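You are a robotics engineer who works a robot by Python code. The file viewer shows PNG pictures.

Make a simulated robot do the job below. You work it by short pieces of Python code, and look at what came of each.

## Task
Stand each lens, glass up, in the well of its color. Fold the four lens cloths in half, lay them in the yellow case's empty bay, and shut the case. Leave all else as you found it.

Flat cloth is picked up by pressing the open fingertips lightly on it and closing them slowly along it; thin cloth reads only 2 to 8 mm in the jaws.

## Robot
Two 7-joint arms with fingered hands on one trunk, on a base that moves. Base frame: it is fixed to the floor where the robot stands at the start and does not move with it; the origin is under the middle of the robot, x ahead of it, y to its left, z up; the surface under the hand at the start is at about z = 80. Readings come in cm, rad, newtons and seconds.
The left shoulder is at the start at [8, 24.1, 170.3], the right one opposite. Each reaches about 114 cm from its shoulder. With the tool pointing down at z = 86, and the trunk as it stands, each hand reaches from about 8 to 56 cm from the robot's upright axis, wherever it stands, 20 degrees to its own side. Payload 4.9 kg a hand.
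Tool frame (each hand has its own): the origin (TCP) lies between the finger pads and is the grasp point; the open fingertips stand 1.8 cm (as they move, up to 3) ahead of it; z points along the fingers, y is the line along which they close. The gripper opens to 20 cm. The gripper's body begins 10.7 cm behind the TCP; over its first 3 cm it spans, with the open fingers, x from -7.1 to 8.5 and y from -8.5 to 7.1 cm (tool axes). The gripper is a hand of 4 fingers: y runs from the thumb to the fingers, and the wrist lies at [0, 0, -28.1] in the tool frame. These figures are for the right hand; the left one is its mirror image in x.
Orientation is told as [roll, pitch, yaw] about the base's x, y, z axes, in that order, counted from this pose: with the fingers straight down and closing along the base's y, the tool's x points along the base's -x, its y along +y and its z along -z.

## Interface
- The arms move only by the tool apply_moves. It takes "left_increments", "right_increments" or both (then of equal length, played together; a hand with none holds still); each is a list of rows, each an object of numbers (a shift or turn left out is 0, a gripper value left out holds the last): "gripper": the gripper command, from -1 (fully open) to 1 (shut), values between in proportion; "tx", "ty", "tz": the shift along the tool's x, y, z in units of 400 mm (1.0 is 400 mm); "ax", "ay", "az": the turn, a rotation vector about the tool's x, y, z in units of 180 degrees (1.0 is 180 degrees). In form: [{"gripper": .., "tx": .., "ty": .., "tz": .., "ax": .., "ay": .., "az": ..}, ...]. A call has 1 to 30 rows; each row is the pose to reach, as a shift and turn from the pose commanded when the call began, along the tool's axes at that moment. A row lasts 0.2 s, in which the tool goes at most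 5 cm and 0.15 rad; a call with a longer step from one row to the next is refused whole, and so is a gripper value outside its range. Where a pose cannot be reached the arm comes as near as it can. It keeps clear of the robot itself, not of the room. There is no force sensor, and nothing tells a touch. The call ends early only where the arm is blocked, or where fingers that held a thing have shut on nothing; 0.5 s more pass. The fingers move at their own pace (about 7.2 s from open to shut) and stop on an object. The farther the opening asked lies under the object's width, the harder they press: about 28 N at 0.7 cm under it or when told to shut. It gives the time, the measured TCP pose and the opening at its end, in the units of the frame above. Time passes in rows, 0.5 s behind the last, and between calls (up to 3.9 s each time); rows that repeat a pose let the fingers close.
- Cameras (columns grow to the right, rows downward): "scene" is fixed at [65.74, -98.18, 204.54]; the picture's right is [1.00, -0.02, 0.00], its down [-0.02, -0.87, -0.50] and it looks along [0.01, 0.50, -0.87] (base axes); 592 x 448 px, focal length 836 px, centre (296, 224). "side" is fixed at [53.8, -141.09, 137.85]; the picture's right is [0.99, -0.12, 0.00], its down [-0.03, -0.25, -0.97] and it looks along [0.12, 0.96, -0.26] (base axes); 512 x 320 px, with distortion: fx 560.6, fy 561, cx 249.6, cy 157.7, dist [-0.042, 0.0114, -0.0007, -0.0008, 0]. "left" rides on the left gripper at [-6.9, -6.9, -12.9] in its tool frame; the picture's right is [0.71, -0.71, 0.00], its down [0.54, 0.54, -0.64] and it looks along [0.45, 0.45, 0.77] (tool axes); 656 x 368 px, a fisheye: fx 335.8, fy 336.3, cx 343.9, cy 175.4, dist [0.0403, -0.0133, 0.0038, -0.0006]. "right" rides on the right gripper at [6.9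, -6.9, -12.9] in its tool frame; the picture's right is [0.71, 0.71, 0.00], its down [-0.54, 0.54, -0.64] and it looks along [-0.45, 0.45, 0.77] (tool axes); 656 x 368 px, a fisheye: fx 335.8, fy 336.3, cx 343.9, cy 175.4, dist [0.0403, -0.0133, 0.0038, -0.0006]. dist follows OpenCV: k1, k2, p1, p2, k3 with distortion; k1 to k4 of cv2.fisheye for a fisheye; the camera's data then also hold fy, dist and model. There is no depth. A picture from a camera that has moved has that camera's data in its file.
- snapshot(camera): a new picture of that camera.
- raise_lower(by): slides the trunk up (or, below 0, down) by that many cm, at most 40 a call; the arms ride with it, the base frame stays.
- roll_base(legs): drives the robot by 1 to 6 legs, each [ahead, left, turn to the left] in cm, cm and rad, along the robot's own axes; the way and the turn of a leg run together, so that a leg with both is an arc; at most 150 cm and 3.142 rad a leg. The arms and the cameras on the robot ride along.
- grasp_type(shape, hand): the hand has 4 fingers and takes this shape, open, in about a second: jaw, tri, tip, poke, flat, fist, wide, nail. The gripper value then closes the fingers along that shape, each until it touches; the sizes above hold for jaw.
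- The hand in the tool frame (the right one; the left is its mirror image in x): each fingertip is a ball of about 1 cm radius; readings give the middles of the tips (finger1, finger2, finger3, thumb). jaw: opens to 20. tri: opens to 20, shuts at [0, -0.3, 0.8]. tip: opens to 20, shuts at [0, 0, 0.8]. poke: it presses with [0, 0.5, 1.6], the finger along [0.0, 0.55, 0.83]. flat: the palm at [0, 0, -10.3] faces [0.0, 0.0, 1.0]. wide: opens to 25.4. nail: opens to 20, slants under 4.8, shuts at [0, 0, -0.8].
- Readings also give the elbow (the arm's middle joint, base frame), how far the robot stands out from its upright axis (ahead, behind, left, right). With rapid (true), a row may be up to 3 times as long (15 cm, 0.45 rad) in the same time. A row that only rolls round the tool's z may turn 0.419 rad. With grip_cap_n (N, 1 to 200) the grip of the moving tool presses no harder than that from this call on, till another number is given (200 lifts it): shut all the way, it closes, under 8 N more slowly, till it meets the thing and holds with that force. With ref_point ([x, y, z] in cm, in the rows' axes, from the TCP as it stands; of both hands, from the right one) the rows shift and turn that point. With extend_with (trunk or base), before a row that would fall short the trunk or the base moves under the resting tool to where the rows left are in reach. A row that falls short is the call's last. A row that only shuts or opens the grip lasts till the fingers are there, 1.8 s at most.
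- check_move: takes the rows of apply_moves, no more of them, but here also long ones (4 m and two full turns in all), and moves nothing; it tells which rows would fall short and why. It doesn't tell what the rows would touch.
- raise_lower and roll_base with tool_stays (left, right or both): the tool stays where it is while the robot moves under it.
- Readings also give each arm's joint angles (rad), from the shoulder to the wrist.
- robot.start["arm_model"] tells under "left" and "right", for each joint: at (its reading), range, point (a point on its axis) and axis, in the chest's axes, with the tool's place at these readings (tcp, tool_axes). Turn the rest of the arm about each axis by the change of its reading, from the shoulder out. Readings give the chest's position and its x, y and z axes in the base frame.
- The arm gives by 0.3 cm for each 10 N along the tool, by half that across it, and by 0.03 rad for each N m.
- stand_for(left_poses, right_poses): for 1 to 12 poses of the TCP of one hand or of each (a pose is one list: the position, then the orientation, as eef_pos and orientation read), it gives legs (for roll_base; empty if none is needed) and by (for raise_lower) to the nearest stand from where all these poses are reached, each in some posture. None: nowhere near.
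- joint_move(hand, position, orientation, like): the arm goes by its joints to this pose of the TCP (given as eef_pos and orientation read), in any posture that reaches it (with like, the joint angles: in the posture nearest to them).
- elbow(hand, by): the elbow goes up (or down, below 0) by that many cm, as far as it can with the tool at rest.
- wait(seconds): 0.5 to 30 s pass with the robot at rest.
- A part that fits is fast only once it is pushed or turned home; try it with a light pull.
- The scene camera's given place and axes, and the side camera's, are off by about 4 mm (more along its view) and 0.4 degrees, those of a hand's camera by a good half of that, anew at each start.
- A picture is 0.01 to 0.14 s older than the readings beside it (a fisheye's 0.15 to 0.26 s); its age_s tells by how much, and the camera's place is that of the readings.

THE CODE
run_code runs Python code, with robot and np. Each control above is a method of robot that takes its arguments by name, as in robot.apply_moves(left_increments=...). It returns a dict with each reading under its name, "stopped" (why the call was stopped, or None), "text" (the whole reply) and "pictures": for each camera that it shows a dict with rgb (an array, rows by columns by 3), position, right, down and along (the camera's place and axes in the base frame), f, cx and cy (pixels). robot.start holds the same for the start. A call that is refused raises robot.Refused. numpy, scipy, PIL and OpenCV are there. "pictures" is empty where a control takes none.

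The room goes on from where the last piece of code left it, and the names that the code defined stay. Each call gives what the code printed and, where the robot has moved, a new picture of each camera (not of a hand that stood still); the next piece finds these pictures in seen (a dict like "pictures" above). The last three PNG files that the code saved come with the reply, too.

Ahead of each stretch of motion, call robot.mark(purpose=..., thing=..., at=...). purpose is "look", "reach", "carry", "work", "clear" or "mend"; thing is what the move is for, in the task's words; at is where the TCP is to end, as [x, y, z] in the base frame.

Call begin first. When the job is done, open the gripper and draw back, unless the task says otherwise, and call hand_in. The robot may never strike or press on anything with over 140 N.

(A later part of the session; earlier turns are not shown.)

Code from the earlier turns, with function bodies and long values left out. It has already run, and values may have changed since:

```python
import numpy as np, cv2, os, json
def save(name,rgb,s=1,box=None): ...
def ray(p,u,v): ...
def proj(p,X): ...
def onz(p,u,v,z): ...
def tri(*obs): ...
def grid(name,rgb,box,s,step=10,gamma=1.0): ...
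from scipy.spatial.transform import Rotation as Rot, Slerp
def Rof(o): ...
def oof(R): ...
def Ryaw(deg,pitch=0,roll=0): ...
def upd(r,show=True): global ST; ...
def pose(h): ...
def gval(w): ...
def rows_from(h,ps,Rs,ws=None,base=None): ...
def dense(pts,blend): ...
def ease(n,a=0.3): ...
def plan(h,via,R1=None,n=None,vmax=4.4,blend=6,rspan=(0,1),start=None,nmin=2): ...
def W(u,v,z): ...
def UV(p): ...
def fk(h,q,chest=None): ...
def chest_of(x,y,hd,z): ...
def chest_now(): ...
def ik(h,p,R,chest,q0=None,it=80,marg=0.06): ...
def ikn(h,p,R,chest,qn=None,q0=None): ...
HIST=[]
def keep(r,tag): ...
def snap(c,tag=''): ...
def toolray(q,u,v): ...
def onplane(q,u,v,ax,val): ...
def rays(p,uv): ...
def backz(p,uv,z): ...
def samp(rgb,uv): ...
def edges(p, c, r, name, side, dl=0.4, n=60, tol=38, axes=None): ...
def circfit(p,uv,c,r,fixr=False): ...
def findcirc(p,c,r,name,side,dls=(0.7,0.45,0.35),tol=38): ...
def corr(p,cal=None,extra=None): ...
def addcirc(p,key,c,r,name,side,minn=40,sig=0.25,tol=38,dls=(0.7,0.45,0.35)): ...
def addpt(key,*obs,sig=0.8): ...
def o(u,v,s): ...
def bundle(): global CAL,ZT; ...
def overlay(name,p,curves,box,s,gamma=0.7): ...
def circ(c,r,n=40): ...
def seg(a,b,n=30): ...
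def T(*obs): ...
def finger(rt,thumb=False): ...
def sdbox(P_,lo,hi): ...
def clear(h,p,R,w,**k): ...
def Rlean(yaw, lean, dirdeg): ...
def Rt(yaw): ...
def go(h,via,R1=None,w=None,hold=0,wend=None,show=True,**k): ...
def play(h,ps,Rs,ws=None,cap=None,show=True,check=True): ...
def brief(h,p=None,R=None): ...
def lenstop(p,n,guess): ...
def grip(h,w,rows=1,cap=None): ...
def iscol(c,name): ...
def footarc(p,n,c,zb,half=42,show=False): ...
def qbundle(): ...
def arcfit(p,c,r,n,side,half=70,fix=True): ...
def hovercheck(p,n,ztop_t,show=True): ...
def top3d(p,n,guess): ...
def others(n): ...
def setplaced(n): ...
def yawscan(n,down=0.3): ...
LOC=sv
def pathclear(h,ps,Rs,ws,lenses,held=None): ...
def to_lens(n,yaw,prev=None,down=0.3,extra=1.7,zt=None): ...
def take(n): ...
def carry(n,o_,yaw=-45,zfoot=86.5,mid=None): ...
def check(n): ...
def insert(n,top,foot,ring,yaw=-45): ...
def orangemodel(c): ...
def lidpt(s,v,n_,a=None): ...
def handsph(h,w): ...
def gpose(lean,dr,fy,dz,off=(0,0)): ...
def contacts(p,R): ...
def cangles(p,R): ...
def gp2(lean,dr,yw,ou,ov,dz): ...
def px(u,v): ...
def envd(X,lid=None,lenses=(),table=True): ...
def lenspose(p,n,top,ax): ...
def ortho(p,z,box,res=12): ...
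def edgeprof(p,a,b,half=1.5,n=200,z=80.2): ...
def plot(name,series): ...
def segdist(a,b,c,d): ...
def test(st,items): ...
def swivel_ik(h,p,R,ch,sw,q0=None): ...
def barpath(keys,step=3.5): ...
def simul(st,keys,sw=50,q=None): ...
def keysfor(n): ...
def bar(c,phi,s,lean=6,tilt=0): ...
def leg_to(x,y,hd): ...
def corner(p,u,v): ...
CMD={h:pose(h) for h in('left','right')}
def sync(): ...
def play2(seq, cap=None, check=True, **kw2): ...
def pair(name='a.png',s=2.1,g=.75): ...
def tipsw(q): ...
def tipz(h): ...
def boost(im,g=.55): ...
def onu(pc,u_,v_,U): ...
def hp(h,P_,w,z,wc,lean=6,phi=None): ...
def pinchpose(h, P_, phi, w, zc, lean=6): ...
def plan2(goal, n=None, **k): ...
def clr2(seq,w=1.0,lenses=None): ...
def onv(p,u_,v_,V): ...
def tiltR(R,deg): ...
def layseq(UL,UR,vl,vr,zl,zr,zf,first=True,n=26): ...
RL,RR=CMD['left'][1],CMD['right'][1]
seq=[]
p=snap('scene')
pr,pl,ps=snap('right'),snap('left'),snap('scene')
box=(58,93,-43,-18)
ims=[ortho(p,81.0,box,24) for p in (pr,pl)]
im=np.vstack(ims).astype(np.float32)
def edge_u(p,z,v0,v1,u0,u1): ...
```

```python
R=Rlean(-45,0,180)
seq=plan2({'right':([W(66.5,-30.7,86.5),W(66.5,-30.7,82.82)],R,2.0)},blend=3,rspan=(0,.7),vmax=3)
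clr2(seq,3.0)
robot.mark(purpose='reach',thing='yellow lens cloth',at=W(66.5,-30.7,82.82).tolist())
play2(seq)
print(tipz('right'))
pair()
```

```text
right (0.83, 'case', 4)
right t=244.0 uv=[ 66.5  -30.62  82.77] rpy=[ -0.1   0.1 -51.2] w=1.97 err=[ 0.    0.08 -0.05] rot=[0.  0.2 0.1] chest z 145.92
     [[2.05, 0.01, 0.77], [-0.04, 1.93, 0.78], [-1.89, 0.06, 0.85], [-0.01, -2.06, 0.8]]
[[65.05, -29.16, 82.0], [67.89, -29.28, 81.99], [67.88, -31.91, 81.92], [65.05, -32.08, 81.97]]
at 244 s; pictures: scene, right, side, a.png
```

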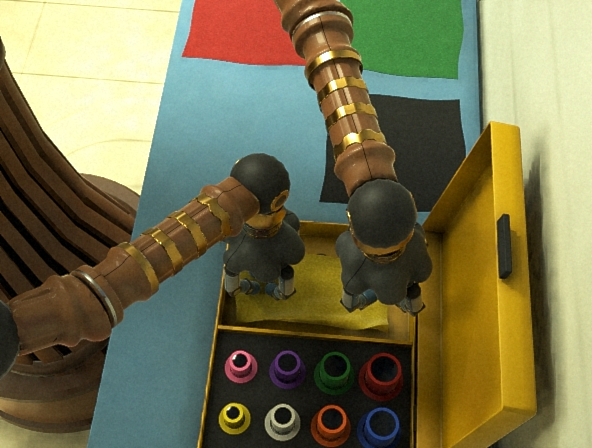

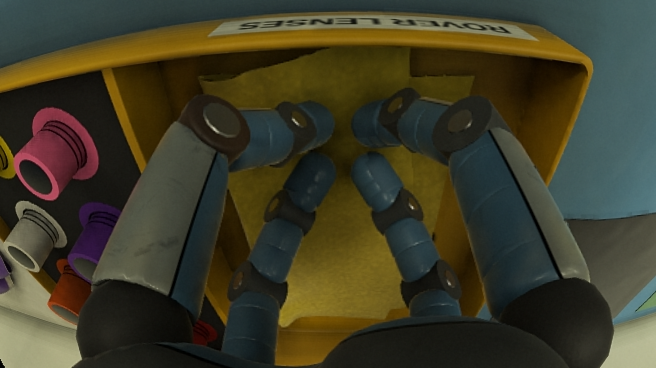

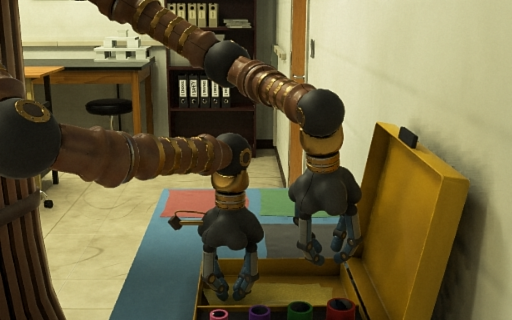

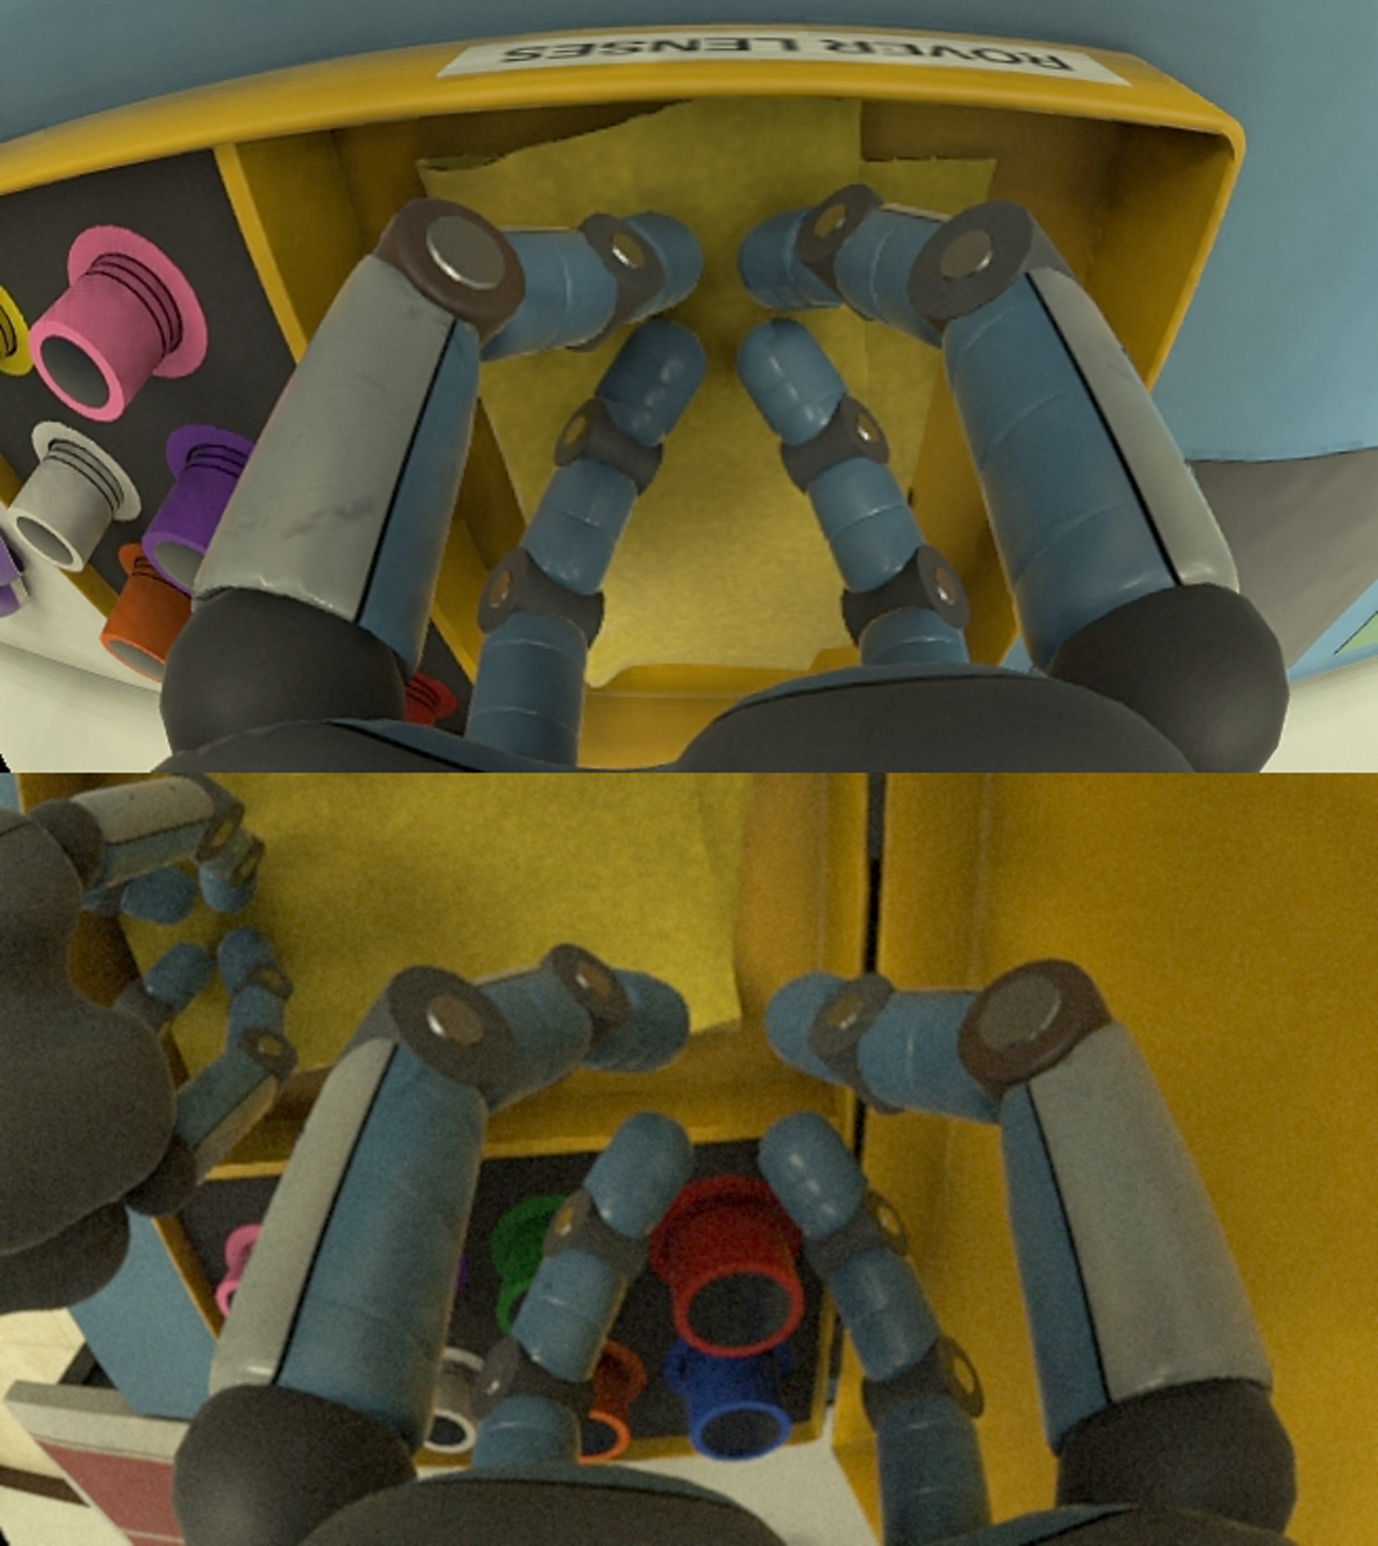

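```python
seq=[]
for i in range(1,7):
    f=i/6
    seq.append({'right':(W(66.5+2.0*f,-30.7+2.2*f,82.82-.08*min(1,3*f)),Rlean(-45-9*f,0,180),2.0)})
robot.mark(purpose='work',thing='yellow lens cloth',at=W(68.5,-28.5,82.74).tolist())
play2(seq)
print(tipz('right'))
pair()
pr=snap('right'); save('b.png',np.clip(boost(ortho(pr,81.0,box,24),.8)*1.3,0,255).astype(np.uint8),1.2)
```

```text
right t=245.5 uv=[ 68.52 -28.41  82.69] rpy=[ -0.2   0.2 -60.2] w=2.0 err=[ 0.02  0.09 -0.05] rot=[0.1 0.3 0.1] chest z 145.91
     [[2.05, 0.01, 0.77], [-0.01, 2.07, 0.79], [-1.99, -0.05, 0.78], [-0.01, -2.06, 0.8]]
[[67.32, -26.75, 81.93], [70.2, -27.2, 81.89], [69.65, -30.05, 81.9], [66.86, -29.63, 81.9]]
at 246 s; pictures: scene, right, side, a.png, b.png
```

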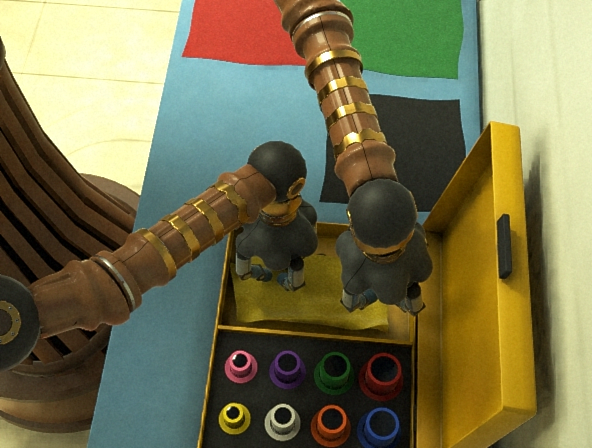

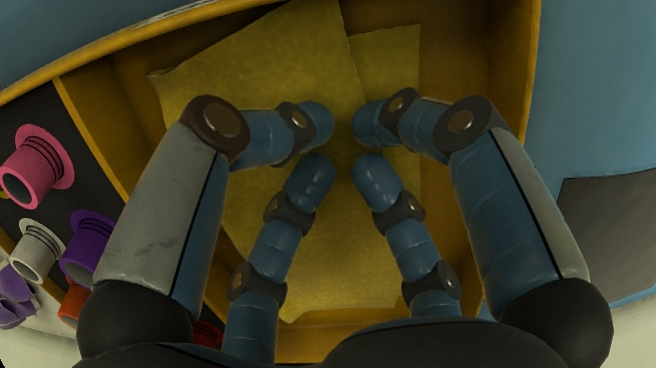

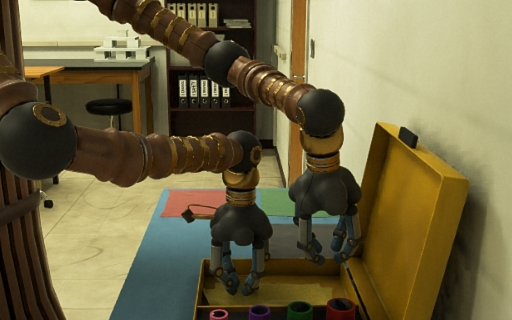

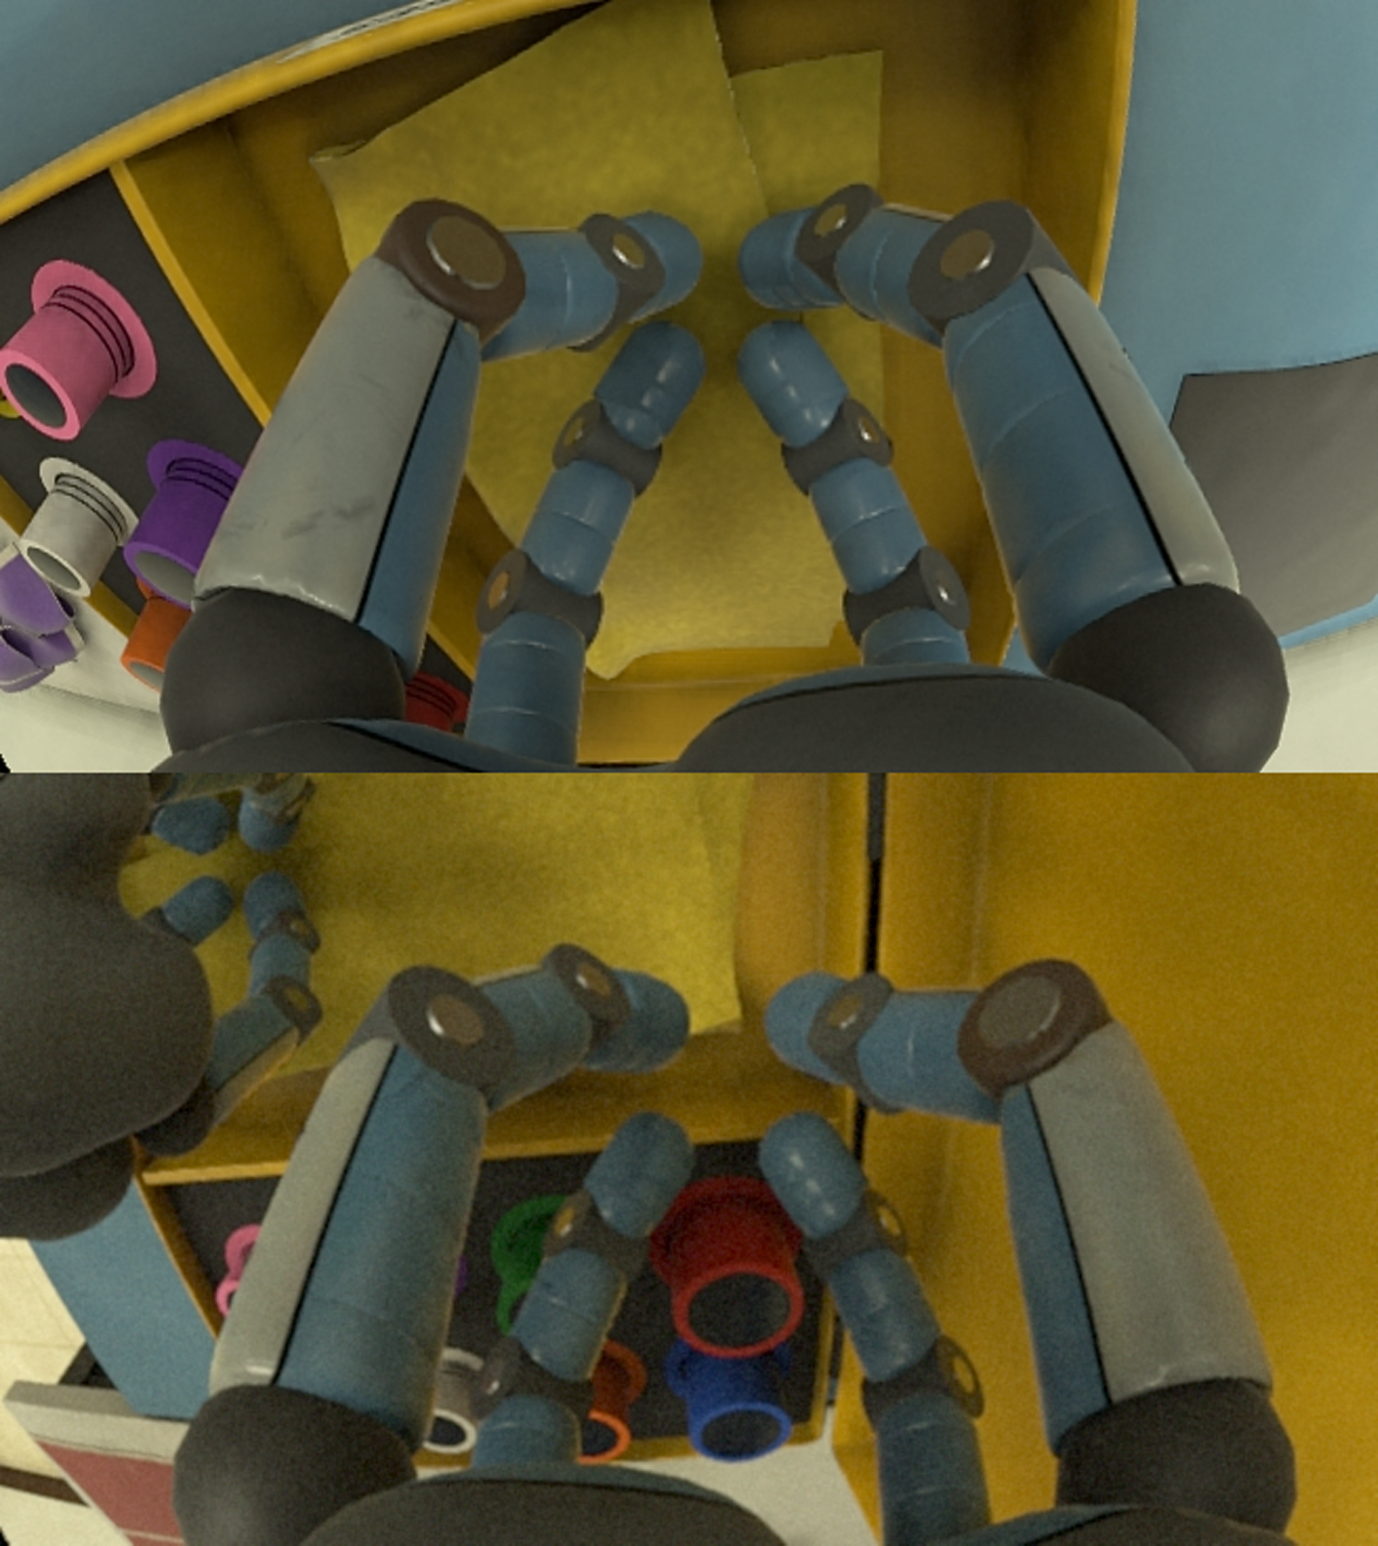

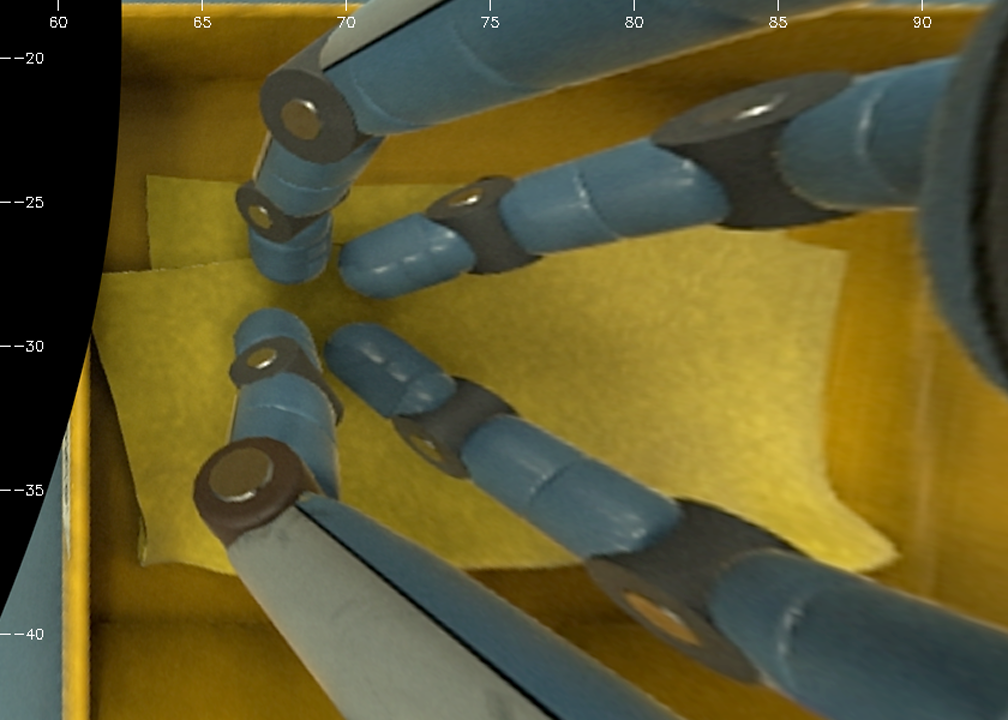

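```python
Hs=[q for q in HIST if q['cam']=='right'][-6:]
for q in Hs: print(UV(q['tcp']).round(1))
def pick(z): return [q for q in Hs if abs(UV(q['tcp'])[2]-z[0])<.3 and abs(UV(q['tcp'])[0]-z[1])<.4][-1]
a,b,c=pick((93,65.2)),pick((82.77,66.5)),pick((82.7,68.5))
def cg(p,u,v):
    g=p['rgb'].astype(np.float32); g=(g[...,1]-.7*g[...,0]).astype(np.float32); g=cv2.GaussianBlur(g,(0,0),.8)
    return cv2.cornerSubPix(g,np.array([[[u,v]]],np.float32),(4,4),(-1,-1),(3,40,.01))[0,0]
A=cg(a,943/2.1-.3,72/2.1-.3);B=cg(b,997/2.1-.3,159/2.1-.3);C=cg(c,882/2.1-.3,50/2.1-.3)
print(A,B,C)
print(T((a,*A),(b,*B),(c,*C)),T((a,*A),(b,*B)),T((b,*B),(c,*C)),T((a,*A),(c,*C)))
print(T((a,943/2.1-.3,72/2.1-.3),(b,997/2.1-.3,159/2.1-.3),(c,882/2.1-.3,50/2.1-.3)))
# junction of the two layers
print(T((a,870/2.1-.3,75/2.1-.3),(b,861/2.1-.3,160/2.1-.3),(c,730/2.1-.3,76/2.1-.3)))
```

```text
[ 65.1 -35.2  84.3]
[ 65.2 -35.3  93. ]
[ 65.2 -35.3  93. ]
[ 66.5 -30.6  82.8]
[ 68.5 -28.4  82.7]
[ 68.5 -28.4  82.7]
[449.84274  34.18095] [474.21863  75.13285] [419.695     23.376701]
(array([ 63.09, -23.95,  80.59]), [0.03, 0.07, 0.09]) (array([ 63.1 , -23.86,  80.43]), [0.03, 0.03]) (array([ 63.15, -23.9 ,  80.4 ]), [0.08, 0.08]) (array([ 63.07, -24.  ,  80.75]), [0.05, 0.05])
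(array([ 63.14, -23.91,  80.41]), [0.04, 0.07, 0.09])
(array([ 63.17, -27.31,  80.85]), [0.06, 0.07, 0.1])
at 246 s; pictures: none, as the robot has not moved
```

```python
def poseat(pt,R,loc): return pt-R@np.array(loc)
loc=[-1.0,-1.0,.8]   # middle of finger3+thumb at w=2
seq=[]
for f in (.5,1,1):
    R=tiltR(Rlean(-54,0,180),7*f); seq.append({'right':(poseat(W(68.25,-29.85,81.94-.3*f),R,loc),R,2.0)})
for i in range(1,8):
    f=i/7
    R=tiltR(Rlean(-54-9*f,0,180),7); seq.append({'right':(poseat(W(68.25+2.1*f,-29.85+2.1*f,81.64),R,loc),R,2.0)})
clr2(seq,2.0)
robot.mark(purpose='work',thing='yellow lens cloth',at=seq[-1]['right'][0].tolist())
play2(seq)
print(tipz('right'))
pair()
pr=snap('right'); save('b.png',np.clip(boost(ortho(pr,80.7,box,24),.8)*1.3,0,255).astype(np.uint8),1.2)
```

```text
right (0.54, 'table', 7)
right t=247.8 uv=[ 70.77 -26.5   82.65] rpy=[  3.1   6.2 -69.3] w=1.97 err=[-0.02  0.01  0.05] rot=[-0.1  0.1 -0.2] chest z 145.93
     [[2.05, 0.01, 0.77], [-0.01, 2.07, 0.79], [-1.88, -0.07, 0.77], [-0.01, -2.06, 0.8]]
[[69.85, -24.59, 82.11], [72.62, -25.49, 81.98], [71.55, -28.11, 81.68], [68.93, -27.34, 81.74]]
at 248 s; pictures: scene, right, side, a.png, b.png
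```

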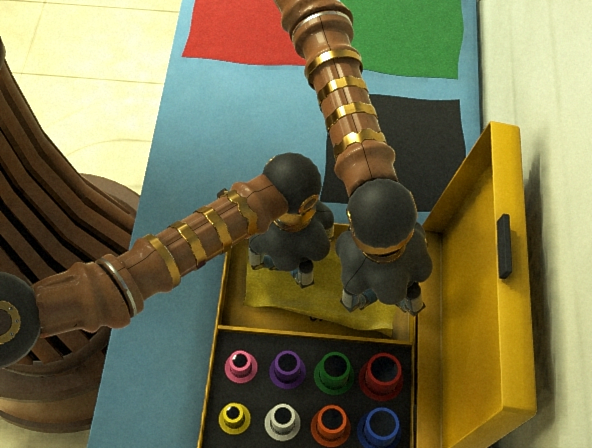

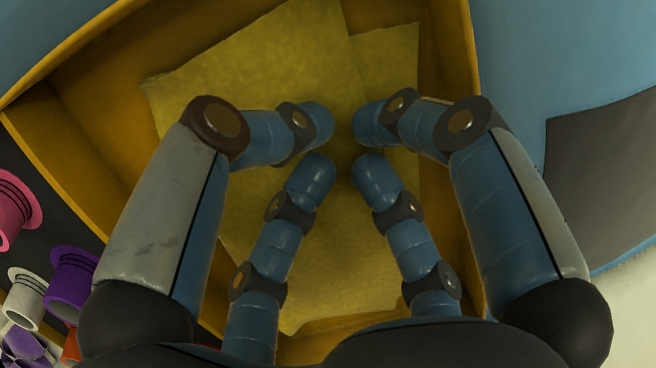

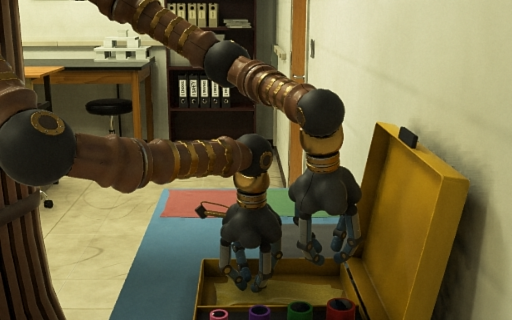

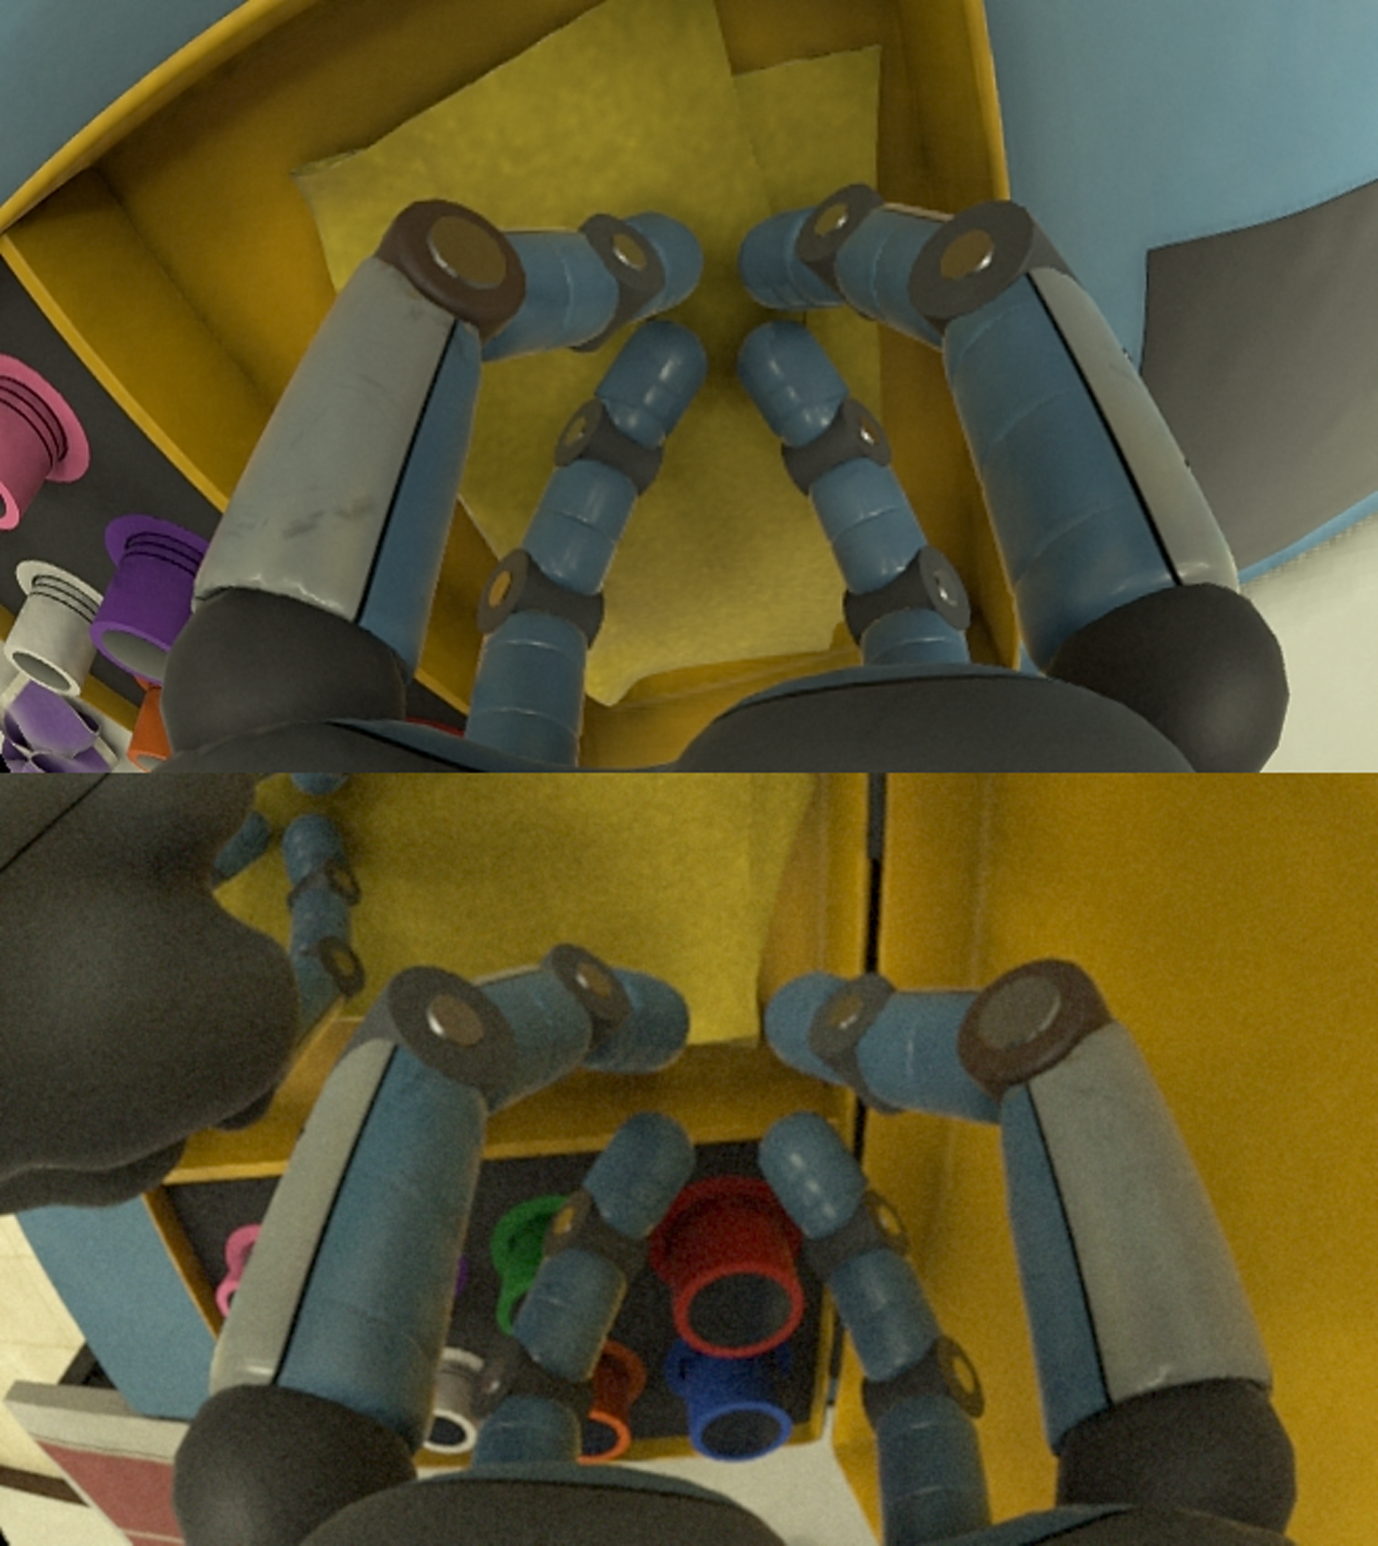

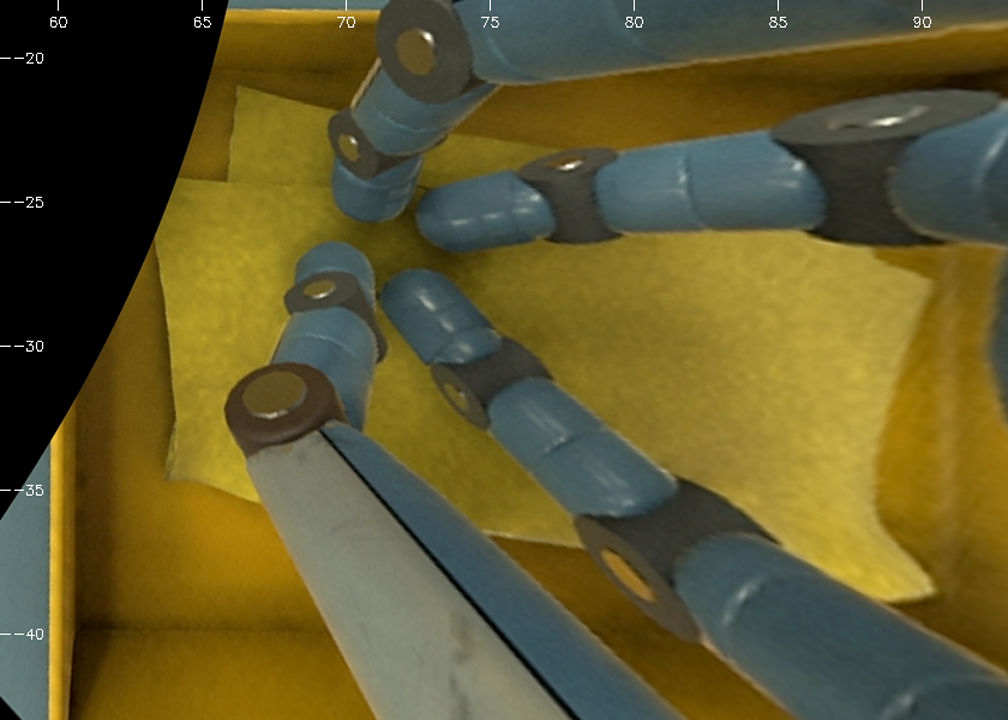

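```python
def pairpose(A,B,lean,phi,h='right'):
    # finger1 tip centre at A, thumb tip centre at B (uvz); hand leans by `lean`
    A=W(*A);B=W(*B); d=A-B; L=np.linalg.norm(d); w=(L/np.sqrt(2)-1)*2
    R=Rlean(-45+phi,lean,phi+180); r=w/2+1
    dl=R@np.array([r,r,0]); ax=np.cross(dl,d); s=np.linalg.norm(ax)/L/L
    R=Rot.from_rotvec(ax/np.linalg.norm(ax)*np.arcsin(s)).as_matrix()@R if s>1e-6 else R
    return A-R@np.array([r,0,.8]),R,w
seq=[]
for i in range(1,7):
    f=i/6
    R=tiltR(Rlean(-63+9*f,0,180),7); seq.append({'right':(poseat(W(70.35-.4*f,-27.75-2.5*f,81.64),R,loc),R,2.0)})
R=seq[-1]['right'][1]; p=seq[-1]['right'][0]
seq.append({'right':(p+[0,0,.6],R,2.0)})
A0=(67.3,-25.1,82.0);B0=(65.6,-29.6,82.3)
p1,R1,w1=pairpose(A0,B0,11,-21); print(UV(p1),w1)
ps_,Rs_=plan('right',[p1+[0,0,.3],p1],R1,n=6,start=(p+[0,0,.6],R),blend=.2)
seq+=[{'right':(a,b,w1)} for a,b in zip(ps_,Rs_)]
clr2(seq[7:],w1)
for A_,B_ in [((67.3,-25.1,81.4),(65.6,-29.6,81.68)),((67.3,-25.1,81.4),(66.3,-27.8,81.68))]:
    p_,R_,w_=pairpose(A_,B_,11,-21); print(clear('right',p_,R_,w_),w_,[UV(p_+R_@np.array(t)).round(2) for t in [(0,w_/2+1,.8),(-w_/2-1,0,.8)]])
```

```text
[ 68.54772884 -28.05965216  83.39234759] 4.816157275180782
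right (0.16, 'case', 5)
{'wall': 28.53, 'table': 0.35, 'case': -0.13, 'lid': 15.93} 4.814455224007264 [array([ 71.74, -26.72,  82.32]), array([ 70.04, -31.22,  82.6 ])]
{'wall': 29.94, 'table': 0.36, 'case': -0.45, 'lid': 17.22} 2.0910634314319703 [array([ 69.98, -26.04,  81.95]), array([ 68.98, -28.74,  82.23])]
at 248 s; pictures: none, as the robot has not moved
```

```python
for A_,B_ in [((67.7,-26.3,81.4),(66.2,-30.5,81.68)),((67.7,-26.3,81.4),(66.9,-28.7,81.68))]:
    p_,R_,w_=pairpose(A_,B_,10,-19.5); print(clear('right',p_,R_,w_),w_,[UV(p_+R_@np.array(t)).round(2) for t in [(0,w_/2+1,.8),(-w_/2-1,0,.8)]])
seq=[]
for i in range(1,8):
    f=i/7
    R=tiltR(Rlean(-63+9*f,0,180),7); seq.append({'right':(poseat(W(70.35-.1*f,-27.75-3.6*f,81.64),R,loc),R,2.0)})
R=seq[-1]['right'][1]; p=seq[-1]['right'][0]
seq.append({'right':(p+[0,0,.6],R,2.0)})
p1,R1,w1=pairpose((67.7,-26.3,82.0),(66.2,-30.5,82.3),10,-19.5); print(UV(p1),w1)
ps_,Rs_=plan('right',[p1+[0,0,.3],p1],R1,n=6,start=(p+[0,0,.6],R),blend=.2)
seq+=[{'right':(a,b,w1)} for a,b in zip(ps_,Rs_)]
c=pathclear('right',[s['right'][0] for s in seq],[s['right'][1] for s in seq],[s['right'][2] for s in seq],LOC); print(c)
if c[0]>0.25:
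    robot.mark(purpose='work',thing='yellow lens cloth',at=p1.tolist())
    play2(seq); print(tipz('right'))
    pr=snap('right'); save('b.png',np.clip(boost(ortho(pr,80.6,box,24),.8)*1.3,0,255).astype(np.uint8),1.2)
```

```text
{'wall': 28.25, 'table': 0.34, 'case': 0.82, 'lid': 15.62} 4.31955694649554 [array([ 71.86, -27.73,  82.17]), array([ 70.36, -31.93,  82.45])]
{'wall': 29.72, 'table': 0.35, 'case': 0.36, 'lid': 16.99} 1.5995555281173148 [array([ 70.09, -27.05,  81.84]), array([ 69.29, -29.45,  82.12])]
[ 68.91839386 -29.01917815  83.3234752 ] 4.321392251711646
(0.54, 'table', 0)
right t=251.0 uv=[ 68.96 -28.96  83.32] rpy=[  4.6  -9.7 -71.1] w=4.29 err=[ 0.05  0.06 -0.  ] rot=[ 0.2 -0.2 -0.1] chest z 145.95
     [[3.13, 0.05, 0.79], [0.06, 3.1, 0.77], [-3.15, 0.04, 0.79], [0.05, -3.13, 0.81]]
[[67.81, -26.24, 82.02], [71.83, -27.64, 82.8], [70.44, -31.84, 83.08], [66.25, -30.37, 82.27]]
at 251 s; pictures: scene, right, side, b.png
```

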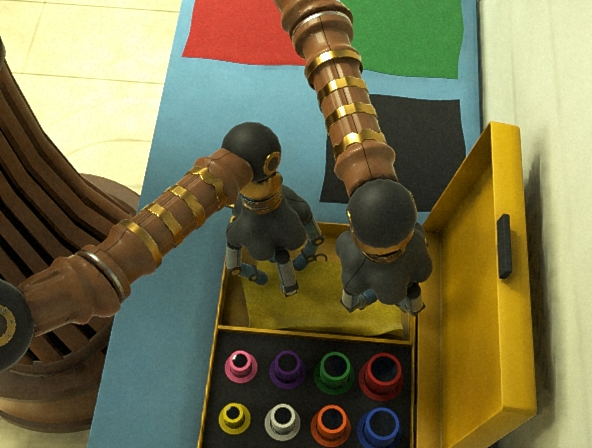

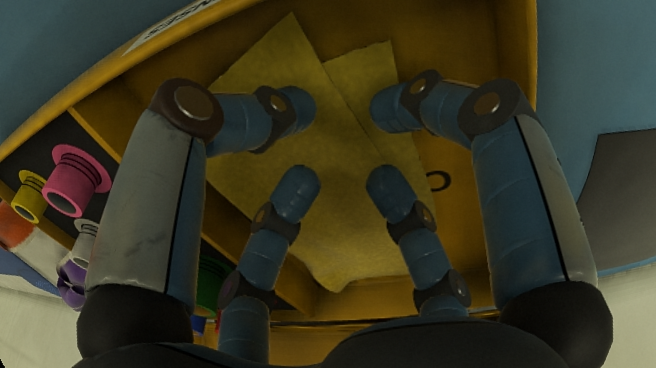

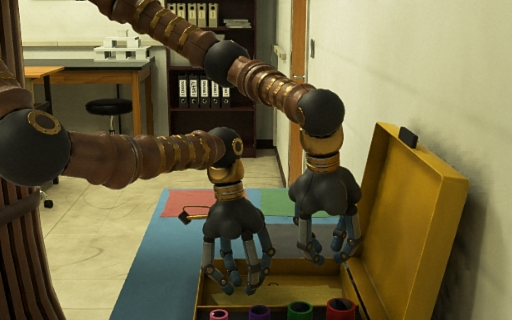

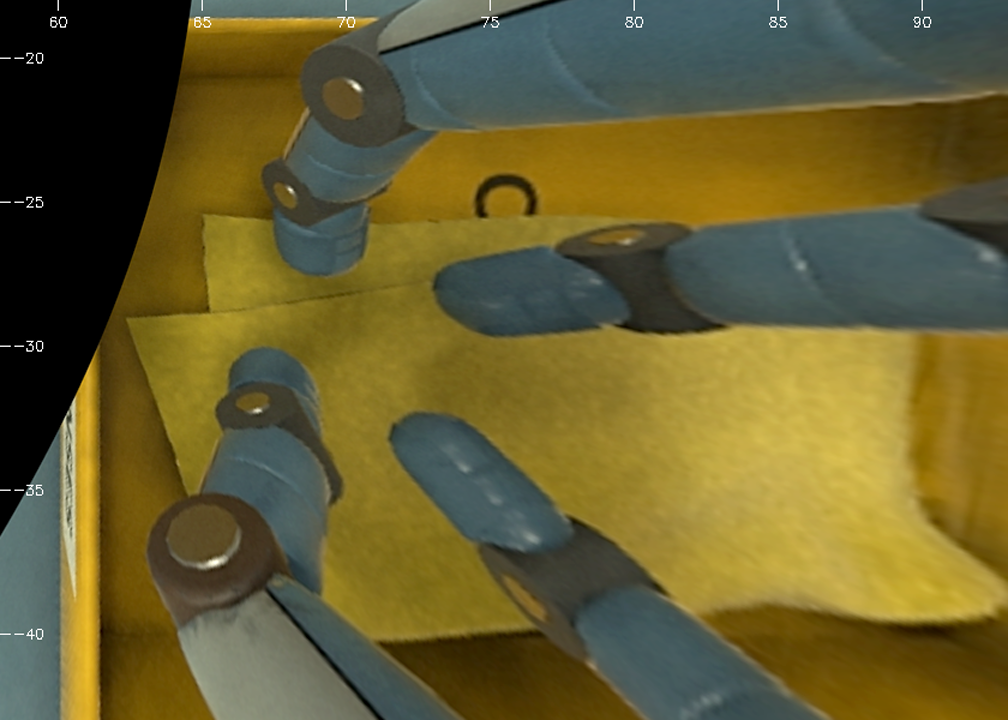

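```python
seq=[]
A_=np.array([67.65,-26.3,81.40]);B0=np.array([66.05,-30.5,81.70]);B1=np.array([66.8,-28.65,81.70])
for dz in (.25,0,0):
    p_,R_,w_=pairpose(A_+[0,0,dz],B0+[0,0,dz],10,-20); seq.append({'right':(p_,R_,w1)})
for i in range(1,9):
    p_,R_,w_=pairpose(A_,B0+(B1-B0)*i/8,10,-20); seq.append({'right':(p_,R_,w_)})
seq.append(seq[-1])
print([round(s['right'][2],2) for s in seq])
robot.mark(purpose='work',thing='yellow lens cloth',at=p_.tolist())
play2(seq,cap=3); print(tipz('right'))
pr=snap('right'); save('b.png',np.clip(boost(ortho(pr,80.6,box,24),.8)*1.3,0,255).astype(np.uint8),1.2)
pair()
```

```text
[np.float64(4.32), np.float64(4.32), np.float64(4.32), np.float64(4.02), np.float64(3.67), np.float64(3.31), np.float64(2.96), np.float64(2.61), np.float64(2.26), np.float64(1.91), np.float64(1.56), np.float64(1.56)]
right t=253.8 uv=[ 68.35 -27.67  82.55] rpy=[  2.3 -11.7 -71.1] w=2.78 err=[0.05 0.07 0.  ] rot=[ 0.2 -0.  -0.3] chest z 145.9
     [[1.98, -0.05, 0.56], [0.08, 1.9, 0.54], [-1.92, 0.04, 0.66], [0.04, -2.13, 0.7]]
[[67.55, -26.03, 81.6], [70.09, -26.86, 82.08], [69.27, -29.46, 82.29], [66.5, -28.67, 81.77]]
at 254 s; pictures: scene, right, side, b.png, a.png
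```

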